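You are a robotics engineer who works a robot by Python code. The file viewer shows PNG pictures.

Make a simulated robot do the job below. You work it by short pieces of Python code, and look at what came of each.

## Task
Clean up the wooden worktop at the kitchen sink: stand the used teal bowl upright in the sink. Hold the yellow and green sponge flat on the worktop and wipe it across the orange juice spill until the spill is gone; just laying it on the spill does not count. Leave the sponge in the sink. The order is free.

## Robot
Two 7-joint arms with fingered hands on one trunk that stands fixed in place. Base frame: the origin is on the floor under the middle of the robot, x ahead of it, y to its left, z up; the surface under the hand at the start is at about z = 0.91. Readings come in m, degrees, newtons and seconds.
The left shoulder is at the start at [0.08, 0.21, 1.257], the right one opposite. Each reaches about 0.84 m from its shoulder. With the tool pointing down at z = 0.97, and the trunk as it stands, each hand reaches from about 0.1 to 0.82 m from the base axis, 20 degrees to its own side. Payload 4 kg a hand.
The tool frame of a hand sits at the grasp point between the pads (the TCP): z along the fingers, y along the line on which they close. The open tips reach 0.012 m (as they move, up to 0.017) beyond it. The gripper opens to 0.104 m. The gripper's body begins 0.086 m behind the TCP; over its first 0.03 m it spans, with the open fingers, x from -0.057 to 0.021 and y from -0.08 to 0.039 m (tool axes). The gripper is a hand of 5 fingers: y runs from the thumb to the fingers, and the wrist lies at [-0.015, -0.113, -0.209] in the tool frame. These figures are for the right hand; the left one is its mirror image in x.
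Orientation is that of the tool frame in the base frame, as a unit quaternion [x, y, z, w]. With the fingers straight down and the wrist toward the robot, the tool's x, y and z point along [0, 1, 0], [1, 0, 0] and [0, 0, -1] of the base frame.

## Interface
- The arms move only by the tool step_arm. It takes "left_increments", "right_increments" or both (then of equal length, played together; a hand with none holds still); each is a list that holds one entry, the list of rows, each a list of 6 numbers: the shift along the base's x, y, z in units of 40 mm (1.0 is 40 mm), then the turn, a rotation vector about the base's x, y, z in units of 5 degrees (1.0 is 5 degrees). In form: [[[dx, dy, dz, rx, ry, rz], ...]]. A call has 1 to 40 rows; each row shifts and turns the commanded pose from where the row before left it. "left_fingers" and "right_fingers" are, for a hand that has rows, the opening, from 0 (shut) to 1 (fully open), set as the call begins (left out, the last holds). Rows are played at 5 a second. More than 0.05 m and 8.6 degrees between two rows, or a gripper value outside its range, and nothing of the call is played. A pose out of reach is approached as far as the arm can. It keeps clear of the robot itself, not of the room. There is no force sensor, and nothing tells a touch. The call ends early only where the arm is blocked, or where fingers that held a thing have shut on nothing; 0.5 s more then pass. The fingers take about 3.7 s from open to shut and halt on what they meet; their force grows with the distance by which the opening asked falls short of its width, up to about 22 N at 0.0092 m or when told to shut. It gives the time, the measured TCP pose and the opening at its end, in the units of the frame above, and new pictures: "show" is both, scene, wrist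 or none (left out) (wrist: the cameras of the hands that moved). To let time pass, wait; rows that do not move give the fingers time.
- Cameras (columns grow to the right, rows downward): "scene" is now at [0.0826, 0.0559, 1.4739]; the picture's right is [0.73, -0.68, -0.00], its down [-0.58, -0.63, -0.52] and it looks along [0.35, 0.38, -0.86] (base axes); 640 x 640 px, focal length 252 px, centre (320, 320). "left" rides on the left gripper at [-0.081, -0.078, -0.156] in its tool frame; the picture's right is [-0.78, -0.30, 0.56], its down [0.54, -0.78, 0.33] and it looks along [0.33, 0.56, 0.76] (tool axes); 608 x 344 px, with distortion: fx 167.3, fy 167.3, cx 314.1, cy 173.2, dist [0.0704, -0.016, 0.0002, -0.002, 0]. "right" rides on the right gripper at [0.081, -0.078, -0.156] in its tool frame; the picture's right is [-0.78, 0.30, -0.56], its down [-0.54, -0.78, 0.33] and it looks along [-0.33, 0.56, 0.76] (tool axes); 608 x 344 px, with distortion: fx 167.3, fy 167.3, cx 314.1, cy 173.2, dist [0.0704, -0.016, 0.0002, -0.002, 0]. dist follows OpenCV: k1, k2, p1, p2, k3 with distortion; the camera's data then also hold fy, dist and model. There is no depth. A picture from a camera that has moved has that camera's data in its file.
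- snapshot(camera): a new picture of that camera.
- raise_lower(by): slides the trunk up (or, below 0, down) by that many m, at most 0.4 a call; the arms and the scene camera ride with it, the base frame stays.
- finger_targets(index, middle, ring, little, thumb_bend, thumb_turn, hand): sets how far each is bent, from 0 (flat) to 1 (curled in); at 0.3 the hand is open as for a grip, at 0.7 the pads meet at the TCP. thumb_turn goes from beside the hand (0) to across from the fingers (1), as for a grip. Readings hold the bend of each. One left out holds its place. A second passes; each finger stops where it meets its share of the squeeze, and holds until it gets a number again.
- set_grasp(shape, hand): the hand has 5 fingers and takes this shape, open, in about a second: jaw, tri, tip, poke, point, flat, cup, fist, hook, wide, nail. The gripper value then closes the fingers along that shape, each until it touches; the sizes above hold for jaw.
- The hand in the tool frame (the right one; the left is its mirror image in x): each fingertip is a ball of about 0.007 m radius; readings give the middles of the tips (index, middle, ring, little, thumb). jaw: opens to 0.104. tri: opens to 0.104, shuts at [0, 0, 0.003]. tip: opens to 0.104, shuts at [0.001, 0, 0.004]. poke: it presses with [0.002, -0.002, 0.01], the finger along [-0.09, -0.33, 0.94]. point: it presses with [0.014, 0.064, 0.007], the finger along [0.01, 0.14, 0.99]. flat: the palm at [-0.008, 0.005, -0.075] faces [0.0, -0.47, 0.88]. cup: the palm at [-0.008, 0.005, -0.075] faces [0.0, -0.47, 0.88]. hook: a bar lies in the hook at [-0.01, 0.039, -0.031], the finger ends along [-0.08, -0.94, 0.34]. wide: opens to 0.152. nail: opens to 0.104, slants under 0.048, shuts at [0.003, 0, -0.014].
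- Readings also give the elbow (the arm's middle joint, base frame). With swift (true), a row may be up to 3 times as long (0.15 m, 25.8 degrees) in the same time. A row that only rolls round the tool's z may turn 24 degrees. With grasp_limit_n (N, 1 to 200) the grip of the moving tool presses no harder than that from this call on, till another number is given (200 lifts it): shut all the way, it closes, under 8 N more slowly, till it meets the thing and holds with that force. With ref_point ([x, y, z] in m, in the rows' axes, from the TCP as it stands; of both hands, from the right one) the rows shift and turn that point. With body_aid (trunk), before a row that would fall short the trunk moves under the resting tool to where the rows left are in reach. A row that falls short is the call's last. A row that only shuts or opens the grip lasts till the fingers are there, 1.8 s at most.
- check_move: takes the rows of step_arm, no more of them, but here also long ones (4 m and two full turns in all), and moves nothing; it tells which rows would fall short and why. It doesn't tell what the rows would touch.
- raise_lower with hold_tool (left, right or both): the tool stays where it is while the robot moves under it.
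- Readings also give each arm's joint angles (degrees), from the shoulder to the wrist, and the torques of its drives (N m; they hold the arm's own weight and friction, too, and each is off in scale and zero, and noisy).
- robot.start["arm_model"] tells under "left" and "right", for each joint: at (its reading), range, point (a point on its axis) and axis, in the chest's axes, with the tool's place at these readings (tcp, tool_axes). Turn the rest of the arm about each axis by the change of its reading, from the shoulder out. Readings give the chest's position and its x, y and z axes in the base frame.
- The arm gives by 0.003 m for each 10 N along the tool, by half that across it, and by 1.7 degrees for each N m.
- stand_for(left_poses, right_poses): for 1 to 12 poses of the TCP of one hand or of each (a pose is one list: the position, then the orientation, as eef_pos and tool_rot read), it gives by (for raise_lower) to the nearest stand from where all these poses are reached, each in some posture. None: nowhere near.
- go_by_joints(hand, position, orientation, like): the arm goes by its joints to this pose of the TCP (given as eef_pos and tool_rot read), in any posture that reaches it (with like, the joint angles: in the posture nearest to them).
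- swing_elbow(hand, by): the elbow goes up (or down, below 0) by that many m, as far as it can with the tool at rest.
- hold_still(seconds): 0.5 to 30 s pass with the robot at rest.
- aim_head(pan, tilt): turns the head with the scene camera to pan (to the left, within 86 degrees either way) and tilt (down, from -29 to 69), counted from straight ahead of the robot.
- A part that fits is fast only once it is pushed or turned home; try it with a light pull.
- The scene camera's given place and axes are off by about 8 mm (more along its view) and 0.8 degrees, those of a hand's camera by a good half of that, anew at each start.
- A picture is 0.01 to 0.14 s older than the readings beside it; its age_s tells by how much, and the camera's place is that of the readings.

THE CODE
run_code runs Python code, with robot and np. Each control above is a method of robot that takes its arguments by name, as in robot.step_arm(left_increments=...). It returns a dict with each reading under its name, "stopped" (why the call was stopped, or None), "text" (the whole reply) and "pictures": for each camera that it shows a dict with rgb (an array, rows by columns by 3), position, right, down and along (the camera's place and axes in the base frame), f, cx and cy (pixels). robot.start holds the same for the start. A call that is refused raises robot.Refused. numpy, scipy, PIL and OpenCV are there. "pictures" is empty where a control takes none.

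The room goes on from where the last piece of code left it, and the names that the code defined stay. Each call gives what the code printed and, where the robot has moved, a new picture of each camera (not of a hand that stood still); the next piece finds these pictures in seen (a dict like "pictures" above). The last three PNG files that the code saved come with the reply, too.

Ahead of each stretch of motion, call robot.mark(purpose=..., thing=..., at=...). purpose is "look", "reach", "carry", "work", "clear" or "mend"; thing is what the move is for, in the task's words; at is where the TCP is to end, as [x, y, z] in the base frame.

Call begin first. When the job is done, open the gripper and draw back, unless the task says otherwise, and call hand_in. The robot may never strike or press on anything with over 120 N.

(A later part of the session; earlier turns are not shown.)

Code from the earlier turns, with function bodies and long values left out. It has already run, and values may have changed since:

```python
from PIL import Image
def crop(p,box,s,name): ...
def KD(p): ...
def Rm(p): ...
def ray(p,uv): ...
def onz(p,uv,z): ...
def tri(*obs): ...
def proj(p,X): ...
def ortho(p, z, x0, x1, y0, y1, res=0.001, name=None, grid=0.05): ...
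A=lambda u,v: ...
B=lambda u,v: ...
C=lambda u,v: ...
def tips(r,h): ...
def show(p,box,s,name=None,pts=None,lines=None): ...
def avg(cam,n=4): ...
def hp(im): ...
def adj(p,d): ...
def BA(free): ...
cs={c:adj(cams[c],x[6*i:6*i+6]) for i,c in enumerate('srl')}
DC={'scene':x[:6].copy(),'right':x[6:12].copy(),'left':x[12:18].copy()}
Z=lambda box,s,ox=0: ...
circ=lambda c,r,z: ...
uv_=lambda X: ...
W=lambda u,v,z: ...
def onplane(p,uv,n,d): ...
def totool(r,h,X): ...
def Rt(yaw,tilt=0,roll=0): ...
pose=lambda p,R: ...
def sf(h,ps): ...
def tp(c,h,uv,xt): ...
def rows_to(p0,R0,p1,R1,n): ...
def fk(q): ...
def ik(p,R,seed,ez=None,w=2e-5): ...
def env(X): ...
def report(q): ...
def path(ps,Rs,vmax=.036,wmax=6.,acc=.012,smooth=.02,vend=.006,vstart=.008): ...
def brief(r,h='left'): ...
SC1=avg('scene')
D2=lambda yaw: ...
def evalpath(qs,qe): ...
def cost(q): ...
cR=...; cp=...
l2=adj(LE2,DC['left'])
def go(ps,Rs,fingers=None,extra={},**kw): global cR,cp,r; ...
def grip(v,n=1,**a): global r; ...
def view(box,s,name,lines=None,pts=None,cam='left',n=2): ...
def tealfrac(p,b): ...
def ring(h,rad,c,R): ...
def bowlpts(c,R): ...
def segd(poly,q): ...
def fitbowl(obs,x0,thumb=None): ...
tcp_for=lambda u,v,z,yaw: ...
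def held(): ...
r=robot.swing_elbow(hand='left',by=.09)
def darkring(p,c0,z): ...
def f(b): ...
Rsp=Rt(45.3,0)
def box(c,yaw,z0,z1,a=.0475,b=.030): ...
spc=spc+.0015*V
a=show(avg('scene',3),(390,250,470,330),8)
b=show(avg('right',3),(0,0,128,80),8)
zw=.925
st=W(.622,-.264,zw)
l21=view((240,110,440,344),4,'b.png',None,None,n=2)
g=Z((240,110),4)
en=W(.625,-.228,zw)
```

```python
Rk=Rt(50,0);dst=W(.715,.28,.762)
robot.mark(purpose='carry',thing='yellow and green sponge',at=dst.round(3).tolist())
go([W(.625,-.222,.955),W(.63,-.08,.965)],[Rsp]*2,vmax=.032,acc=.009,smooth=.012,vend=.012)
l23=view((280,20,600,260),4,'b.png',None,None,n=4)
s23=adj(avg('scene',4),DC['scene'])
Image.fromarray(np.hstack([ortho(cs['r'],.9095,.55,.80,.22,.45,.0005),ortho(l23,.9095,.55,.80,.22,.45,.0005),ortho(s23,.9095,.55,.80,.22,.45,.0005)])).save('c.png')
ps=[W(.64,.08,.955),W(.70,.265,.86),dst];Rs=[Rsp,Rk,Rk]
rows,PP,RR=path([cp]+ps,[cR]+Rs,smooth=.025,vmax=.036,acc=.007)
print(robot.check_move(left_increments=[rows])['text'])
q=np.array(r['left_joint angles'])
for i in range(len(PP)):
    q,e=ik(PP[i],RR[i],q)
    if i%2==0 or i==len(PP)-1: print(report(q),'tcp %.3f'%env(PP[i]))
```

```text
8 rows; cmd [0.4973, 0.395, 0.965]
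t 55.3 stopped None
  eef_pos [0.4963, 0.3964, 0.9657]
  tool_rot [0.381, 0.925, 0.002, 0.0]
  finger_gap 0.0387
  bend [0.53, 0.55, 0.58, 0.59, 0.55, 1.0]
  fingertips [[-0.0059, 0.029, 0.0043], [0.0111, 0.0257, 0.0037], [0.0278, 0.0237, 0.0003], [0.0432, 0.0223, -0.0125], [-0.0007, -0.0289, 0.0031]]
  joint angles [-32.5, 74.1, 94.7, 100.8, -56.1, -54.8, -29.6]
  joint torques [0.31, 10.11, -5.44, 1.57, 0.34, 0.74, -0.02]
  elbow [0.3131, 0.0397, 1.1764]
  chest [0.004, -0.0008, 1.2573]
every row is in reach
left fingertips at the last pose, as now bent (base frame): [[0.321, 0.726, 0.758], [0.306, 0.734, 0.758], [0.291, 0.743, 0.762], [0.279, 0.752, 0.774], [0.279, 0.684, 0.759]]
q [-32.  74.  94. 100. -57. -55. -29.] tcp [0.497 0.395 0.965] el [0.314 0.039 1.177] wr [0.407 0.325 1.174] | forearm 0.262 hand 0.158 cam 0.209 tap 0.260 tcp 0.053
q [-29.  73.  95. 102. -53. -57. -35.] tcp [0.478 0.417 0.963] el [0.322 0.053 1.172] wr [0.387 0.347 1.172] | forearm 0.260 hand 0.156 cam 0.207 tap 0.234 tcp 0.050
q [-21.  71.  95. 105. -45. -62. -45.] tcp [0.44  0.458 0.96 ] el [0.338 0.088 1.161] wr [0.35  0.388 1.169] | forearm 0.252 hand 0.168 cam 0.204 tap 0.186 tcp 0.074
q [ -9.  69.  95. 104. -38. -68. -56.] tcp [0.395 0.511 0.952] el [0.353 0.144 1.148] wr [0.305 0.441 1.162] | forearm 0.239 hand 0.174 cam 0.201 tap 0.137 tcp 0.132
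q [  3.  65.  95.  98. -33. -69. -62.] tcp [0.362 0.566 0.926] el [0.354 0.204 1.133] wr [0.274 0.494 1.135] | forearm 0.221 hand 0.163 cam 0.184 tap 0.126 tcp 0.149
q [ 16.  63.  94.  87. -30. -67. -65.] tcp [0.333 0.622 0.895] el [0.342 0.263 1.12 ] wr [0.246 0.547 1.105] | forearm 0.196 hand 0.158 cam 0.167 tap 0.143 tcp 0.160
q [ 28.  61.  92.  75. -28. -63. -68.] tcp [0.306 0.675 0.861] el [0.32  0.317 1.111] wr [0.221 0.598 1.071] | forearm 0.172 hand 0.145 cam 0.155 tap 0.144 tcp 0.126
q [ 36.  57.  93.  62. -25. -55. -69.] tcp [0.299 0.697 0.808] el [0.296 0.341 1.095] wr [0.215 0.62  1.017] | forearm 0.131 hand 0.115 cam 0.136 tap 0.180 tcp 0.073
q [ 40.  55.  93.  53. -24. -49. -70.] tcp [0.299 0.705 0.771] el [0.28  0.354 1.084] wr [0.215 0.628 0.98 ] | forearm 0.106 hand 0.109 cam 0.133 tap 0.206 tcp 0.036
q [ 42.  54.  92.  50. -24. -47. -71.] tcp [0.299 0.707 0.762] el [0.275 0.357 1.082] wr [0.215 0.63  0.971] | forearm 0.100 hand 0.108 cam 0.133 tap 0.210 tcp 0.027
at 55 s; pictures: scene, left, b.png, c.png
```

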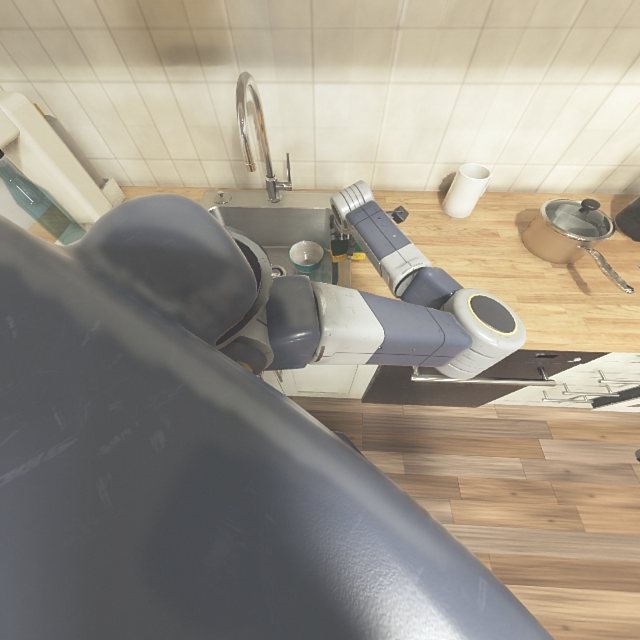

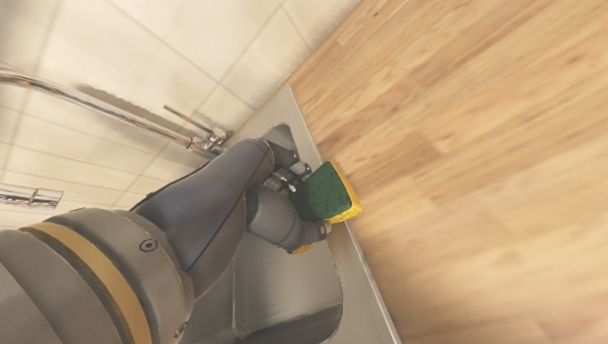

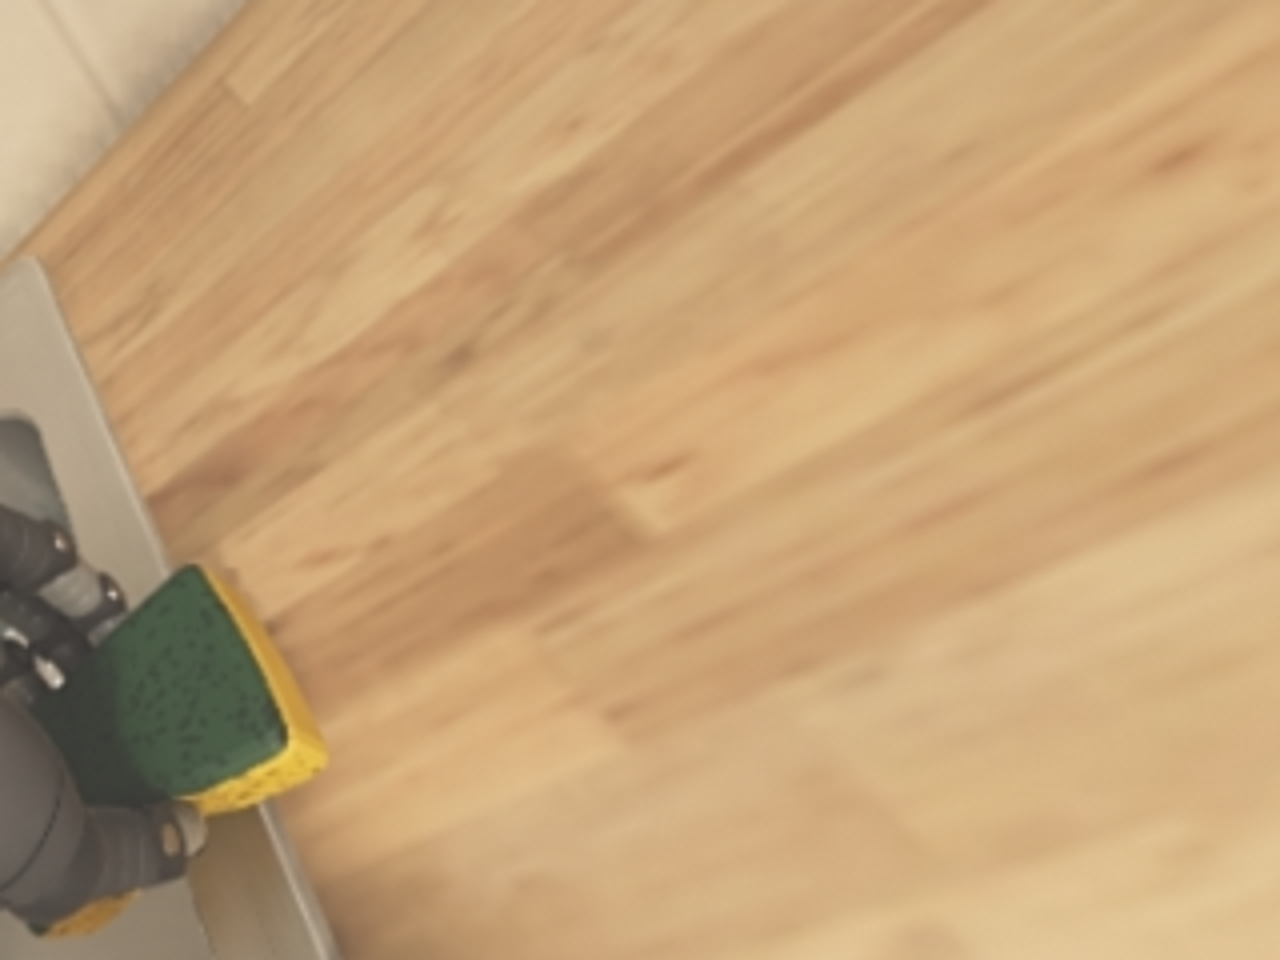

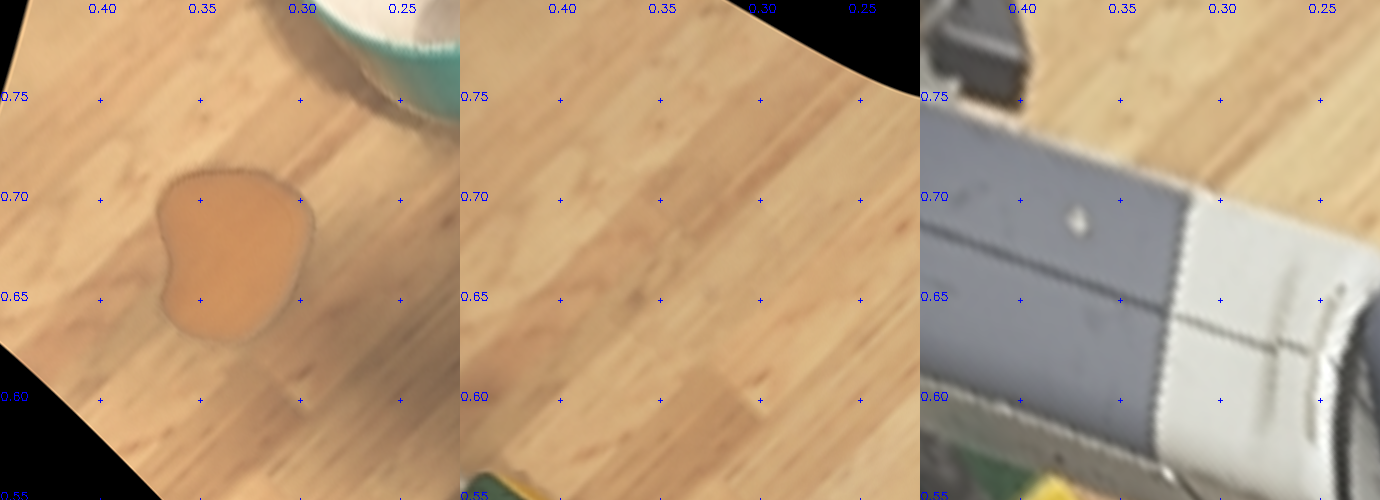

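```python
l23=adj(avg('left',8),DC['left'])
def st_(im):
    im=im.astype(float);m=im.mean((0,1));return np.clip((im-m)*2.5+[190,160,125],0,255).astype(np.uint8)
ims=[ortho(p,.9095,.61,.70,.32,.41,.0002,None,0) for p in (l2,l21,l23)]
Image.fromarray(np.vstack([np.hstack(ims),np.hstack([st_(i) for i in ims])])).save('a.png')
```

```text
at 55 s; pictures: a.png
```

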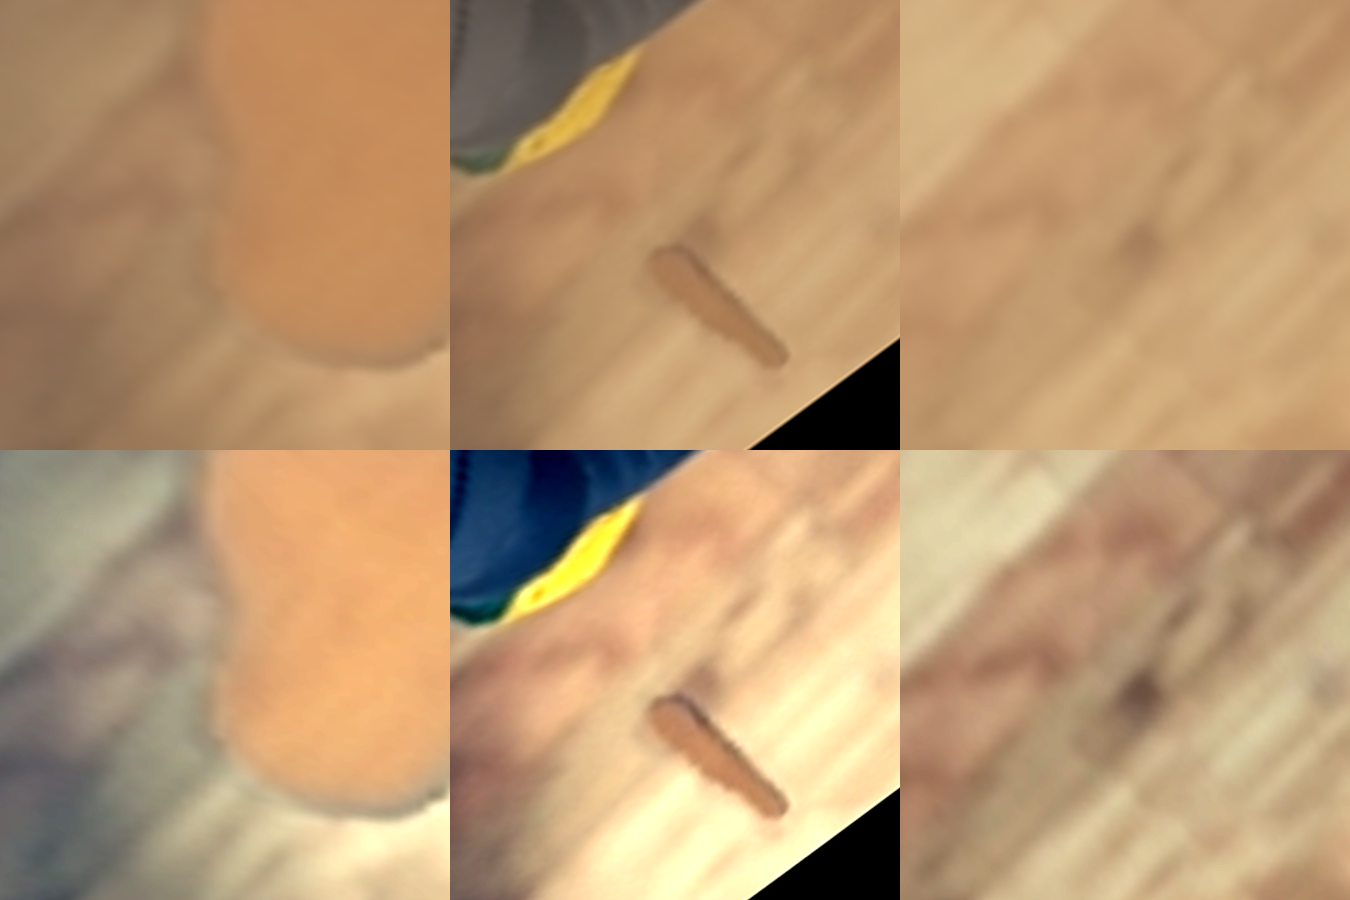

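```python
dst=W(.715,.28,.761)
robot.mark(purpose='carry',thing='yellow and green sponge',at=dst.round(3).tolist())
go([W(.635,.08,.95),W(.70,.265,.855),dst],[Rsp,Rk,Rk],smooth=.025,vmax=.036,acc=.006,vstart=.012,vend=.004)
l24=view((220,90,460,344),4,'a.png',None,None,n=3)
```

```text
17 rows; cmd [0.299, 0.7073, 0.761]
t 59.1 stopped None
  eef_pos [0.2959, 0.7073, 0.7615]
  tool_rot [0.344, 0.939, 0.002, 0.0]
  finger_gap 0.0387
  bend [0.53, 0.55, 0.58, 0.59, 0.55, 1.0]
  fingertips [[-0.0059, 0.029, 0.0043], [0.0111, 0.0257, 0.0037], [0.0278, 0.0237, 0.0003], [0.0432, 0.0223, -0.0125], [-0.0007, -0.0289, 0.0031]]
  joint angles [41.8, 53.2, 90.9, 51.2, -21.9, -47.9, -71.0]
  joint torques [-0.24, 13.35, -2.79, 3.03, 0.61, 0.29, -0.01]
  elbow [0.2719, 0.3558, 1.0784]
  chest [0.0027, 0.0019, 1.2565]
at 59 s; pictures: scene, left, a.png
```

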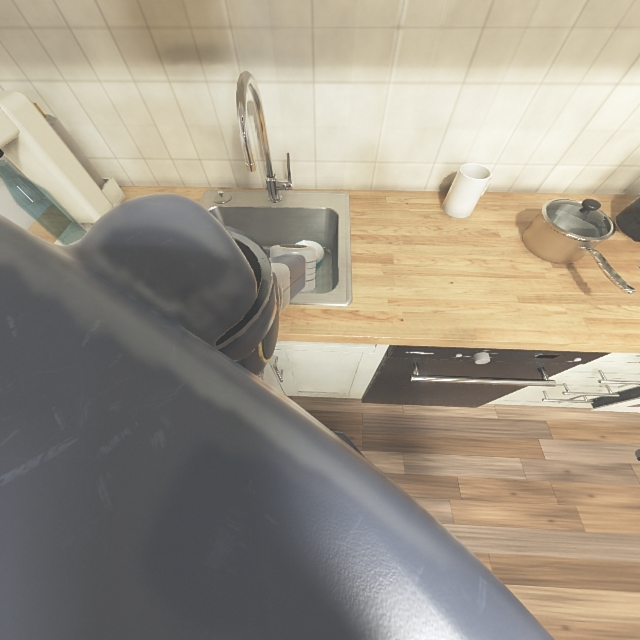

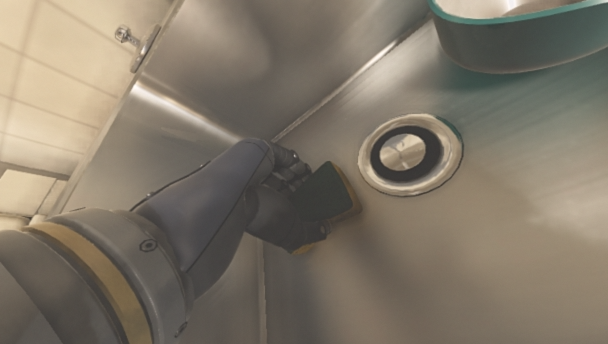

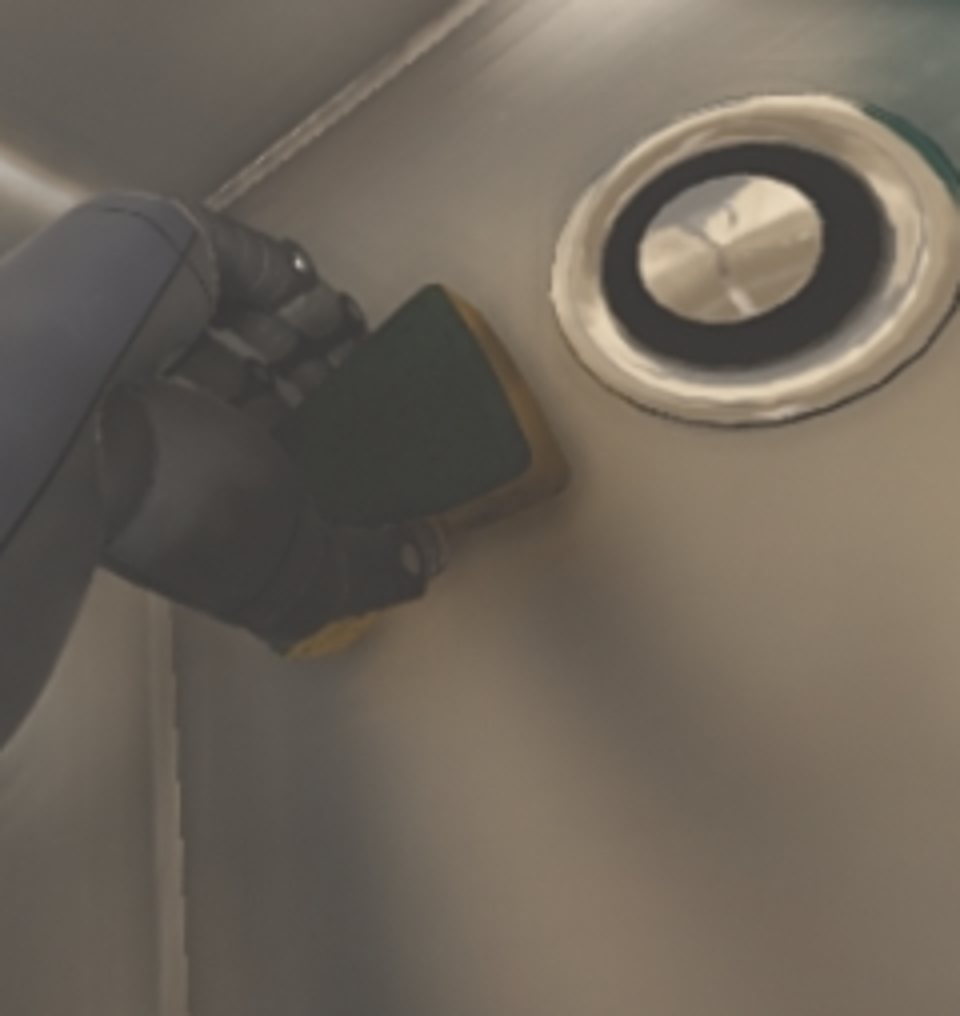

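```python
end=W(.585,.26,1.03)
robot.mark(purpose='clear',thing='yellow and green sponge',at=end.round(3).tolist())
grip(.75,1,grasp_limit_n=200)
go([W(.712,.28,.83),W(.66,.272,.94),end],[Rk,Rk,Rk],fingers=1.0,smooth=.02,vmax=.036,acc=.008,vstart=.006)
l25=view((220,90,460,344),4,'a.png',None,None,n=4)
s25=avg('scene',4)
Image.fromarray(np.vstack([show(SC1,(190,140,640,330),3),show(s25,(190,140,640,330),3)])).save('b.png')
```

```text
t 61.0 stopped None
  eef_pos [0.2964, 0.7061, 0.7611]
  tool_rot [0.344, 0.939, 0.002, 0.0]
  finger_gap 0.0779
  bend [0.4, 0.4, 0.4, 0.4, 0.39, 0.99]
  fingertips [[-0.0053, 0.0465, 0.0036], [0.0107, 0.0462, 0.0043], [0.0283, 0.0469, -0.0004], [0.0423, 0.0483, -0.0141], [0.0006, -0.0472, 0.003]]
  joint angles [41.2, 53.1, 91.1, 51.7, -21.7, -48.0, -71.0]
  joint torques [-0.21, 12.98, -2.58, 2.81, 0.62, 0.25, -0.08]
  elbow [0.2709, 0.3531, 1.076]
  chest [0.0028, 0.0018, 1.2565]
12 rows; cmd [0.2225, 0.6003, 1.03]
t 63.8 stopped None
  eef_pos [0.2203, 0.6002, 1.0301]
  tool_rot [0.344, 0.939, 0.002, 0.0]
  finger_gap 0.0977
  bend [0.32, 0.3, 0.3, 0.33, 0.34, 0.97]
  fingertips [[-0.006, 0.0566, 0.0041], [0.0108, 0.0589, 0.0042], [0.028, 0.0604, -0.0007], [0.0417, 0.0534, -0.0168], [0.0, -0.059, 0.0023]]
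  joint angles [26.7, 71.6, 80.6, 108.9, -37.9, -96.8, -75.3]
  joint torques [-0.25, 11.02, -4.42, 1.2, 0.66, 0.23, 0.03]
  elbow [0.3419, 0.319, 1.1589]
  chest [0.0013, 0.0002, 1.2562]
at 68 s; pictures: scene, left, a.png, b.png
```

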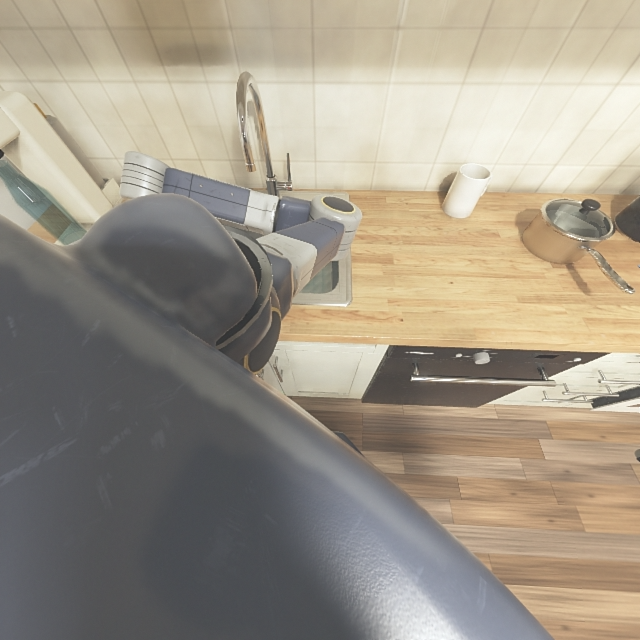

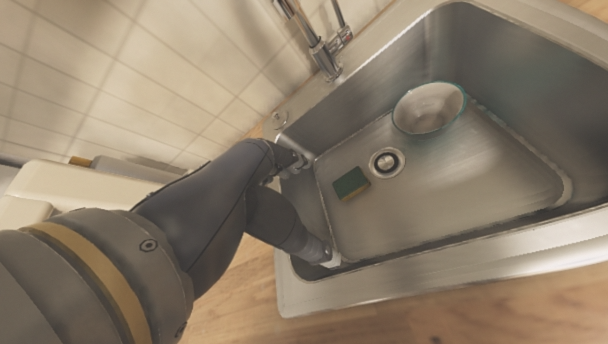

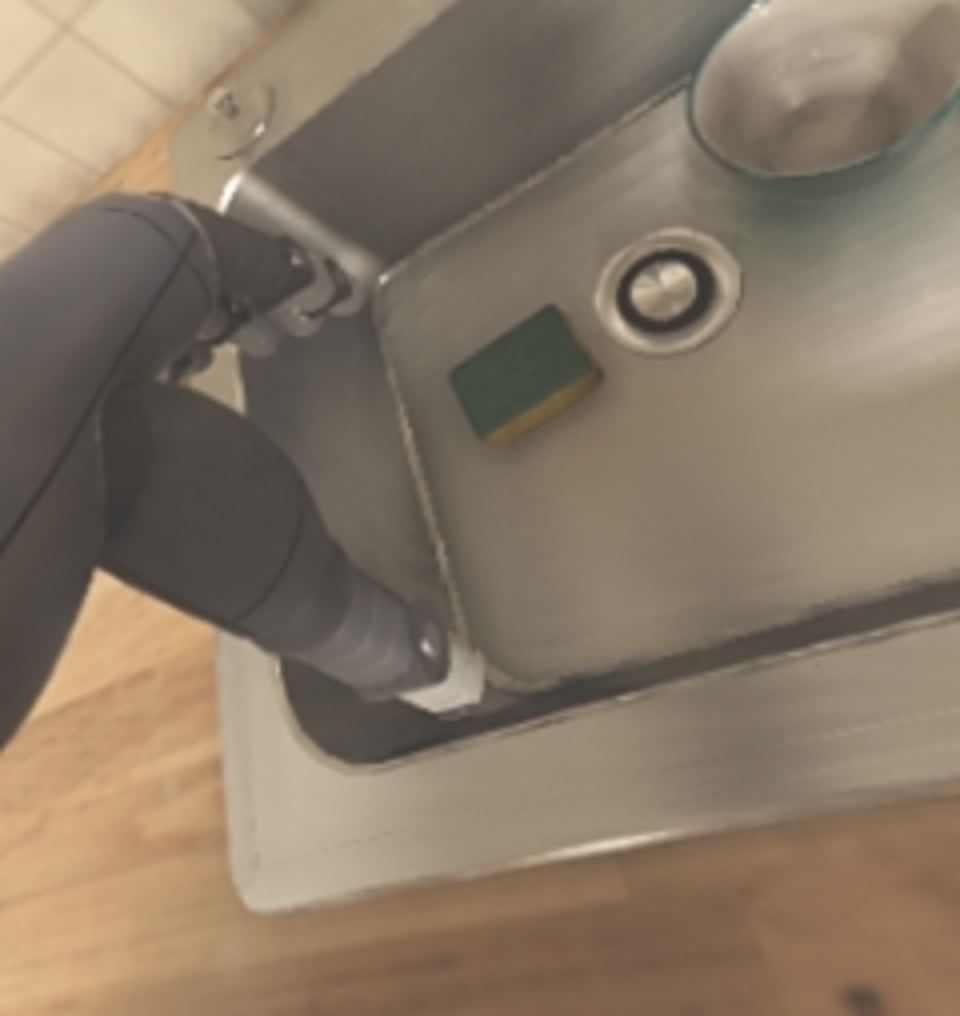

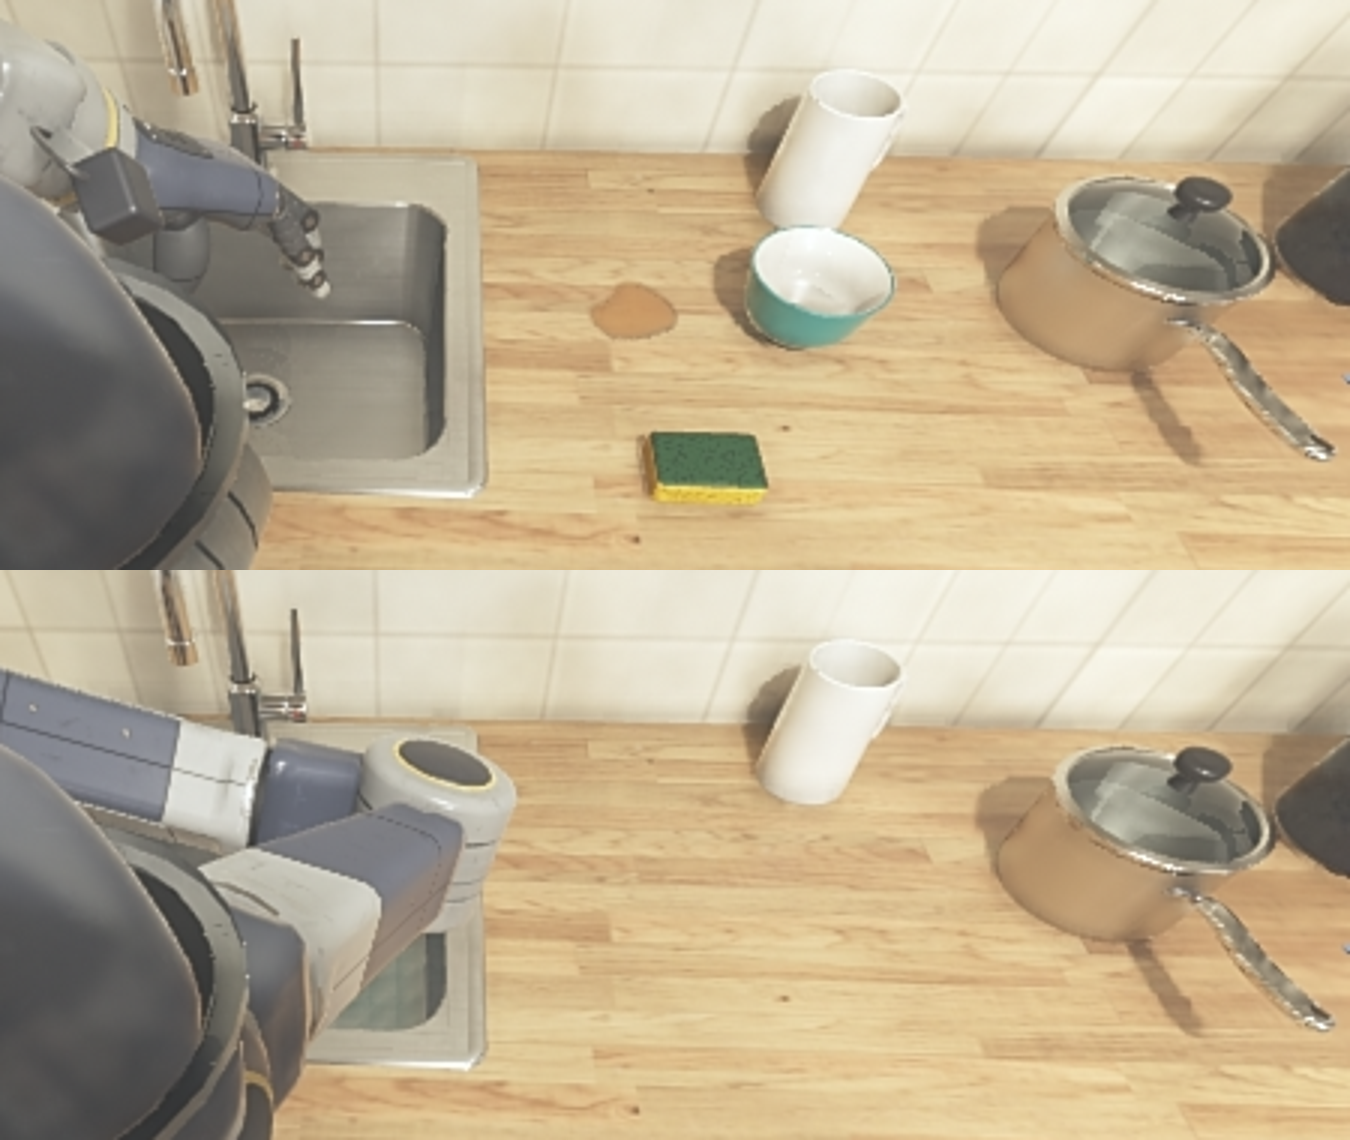

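Request:
hand_in()

```text
Handed in.
```

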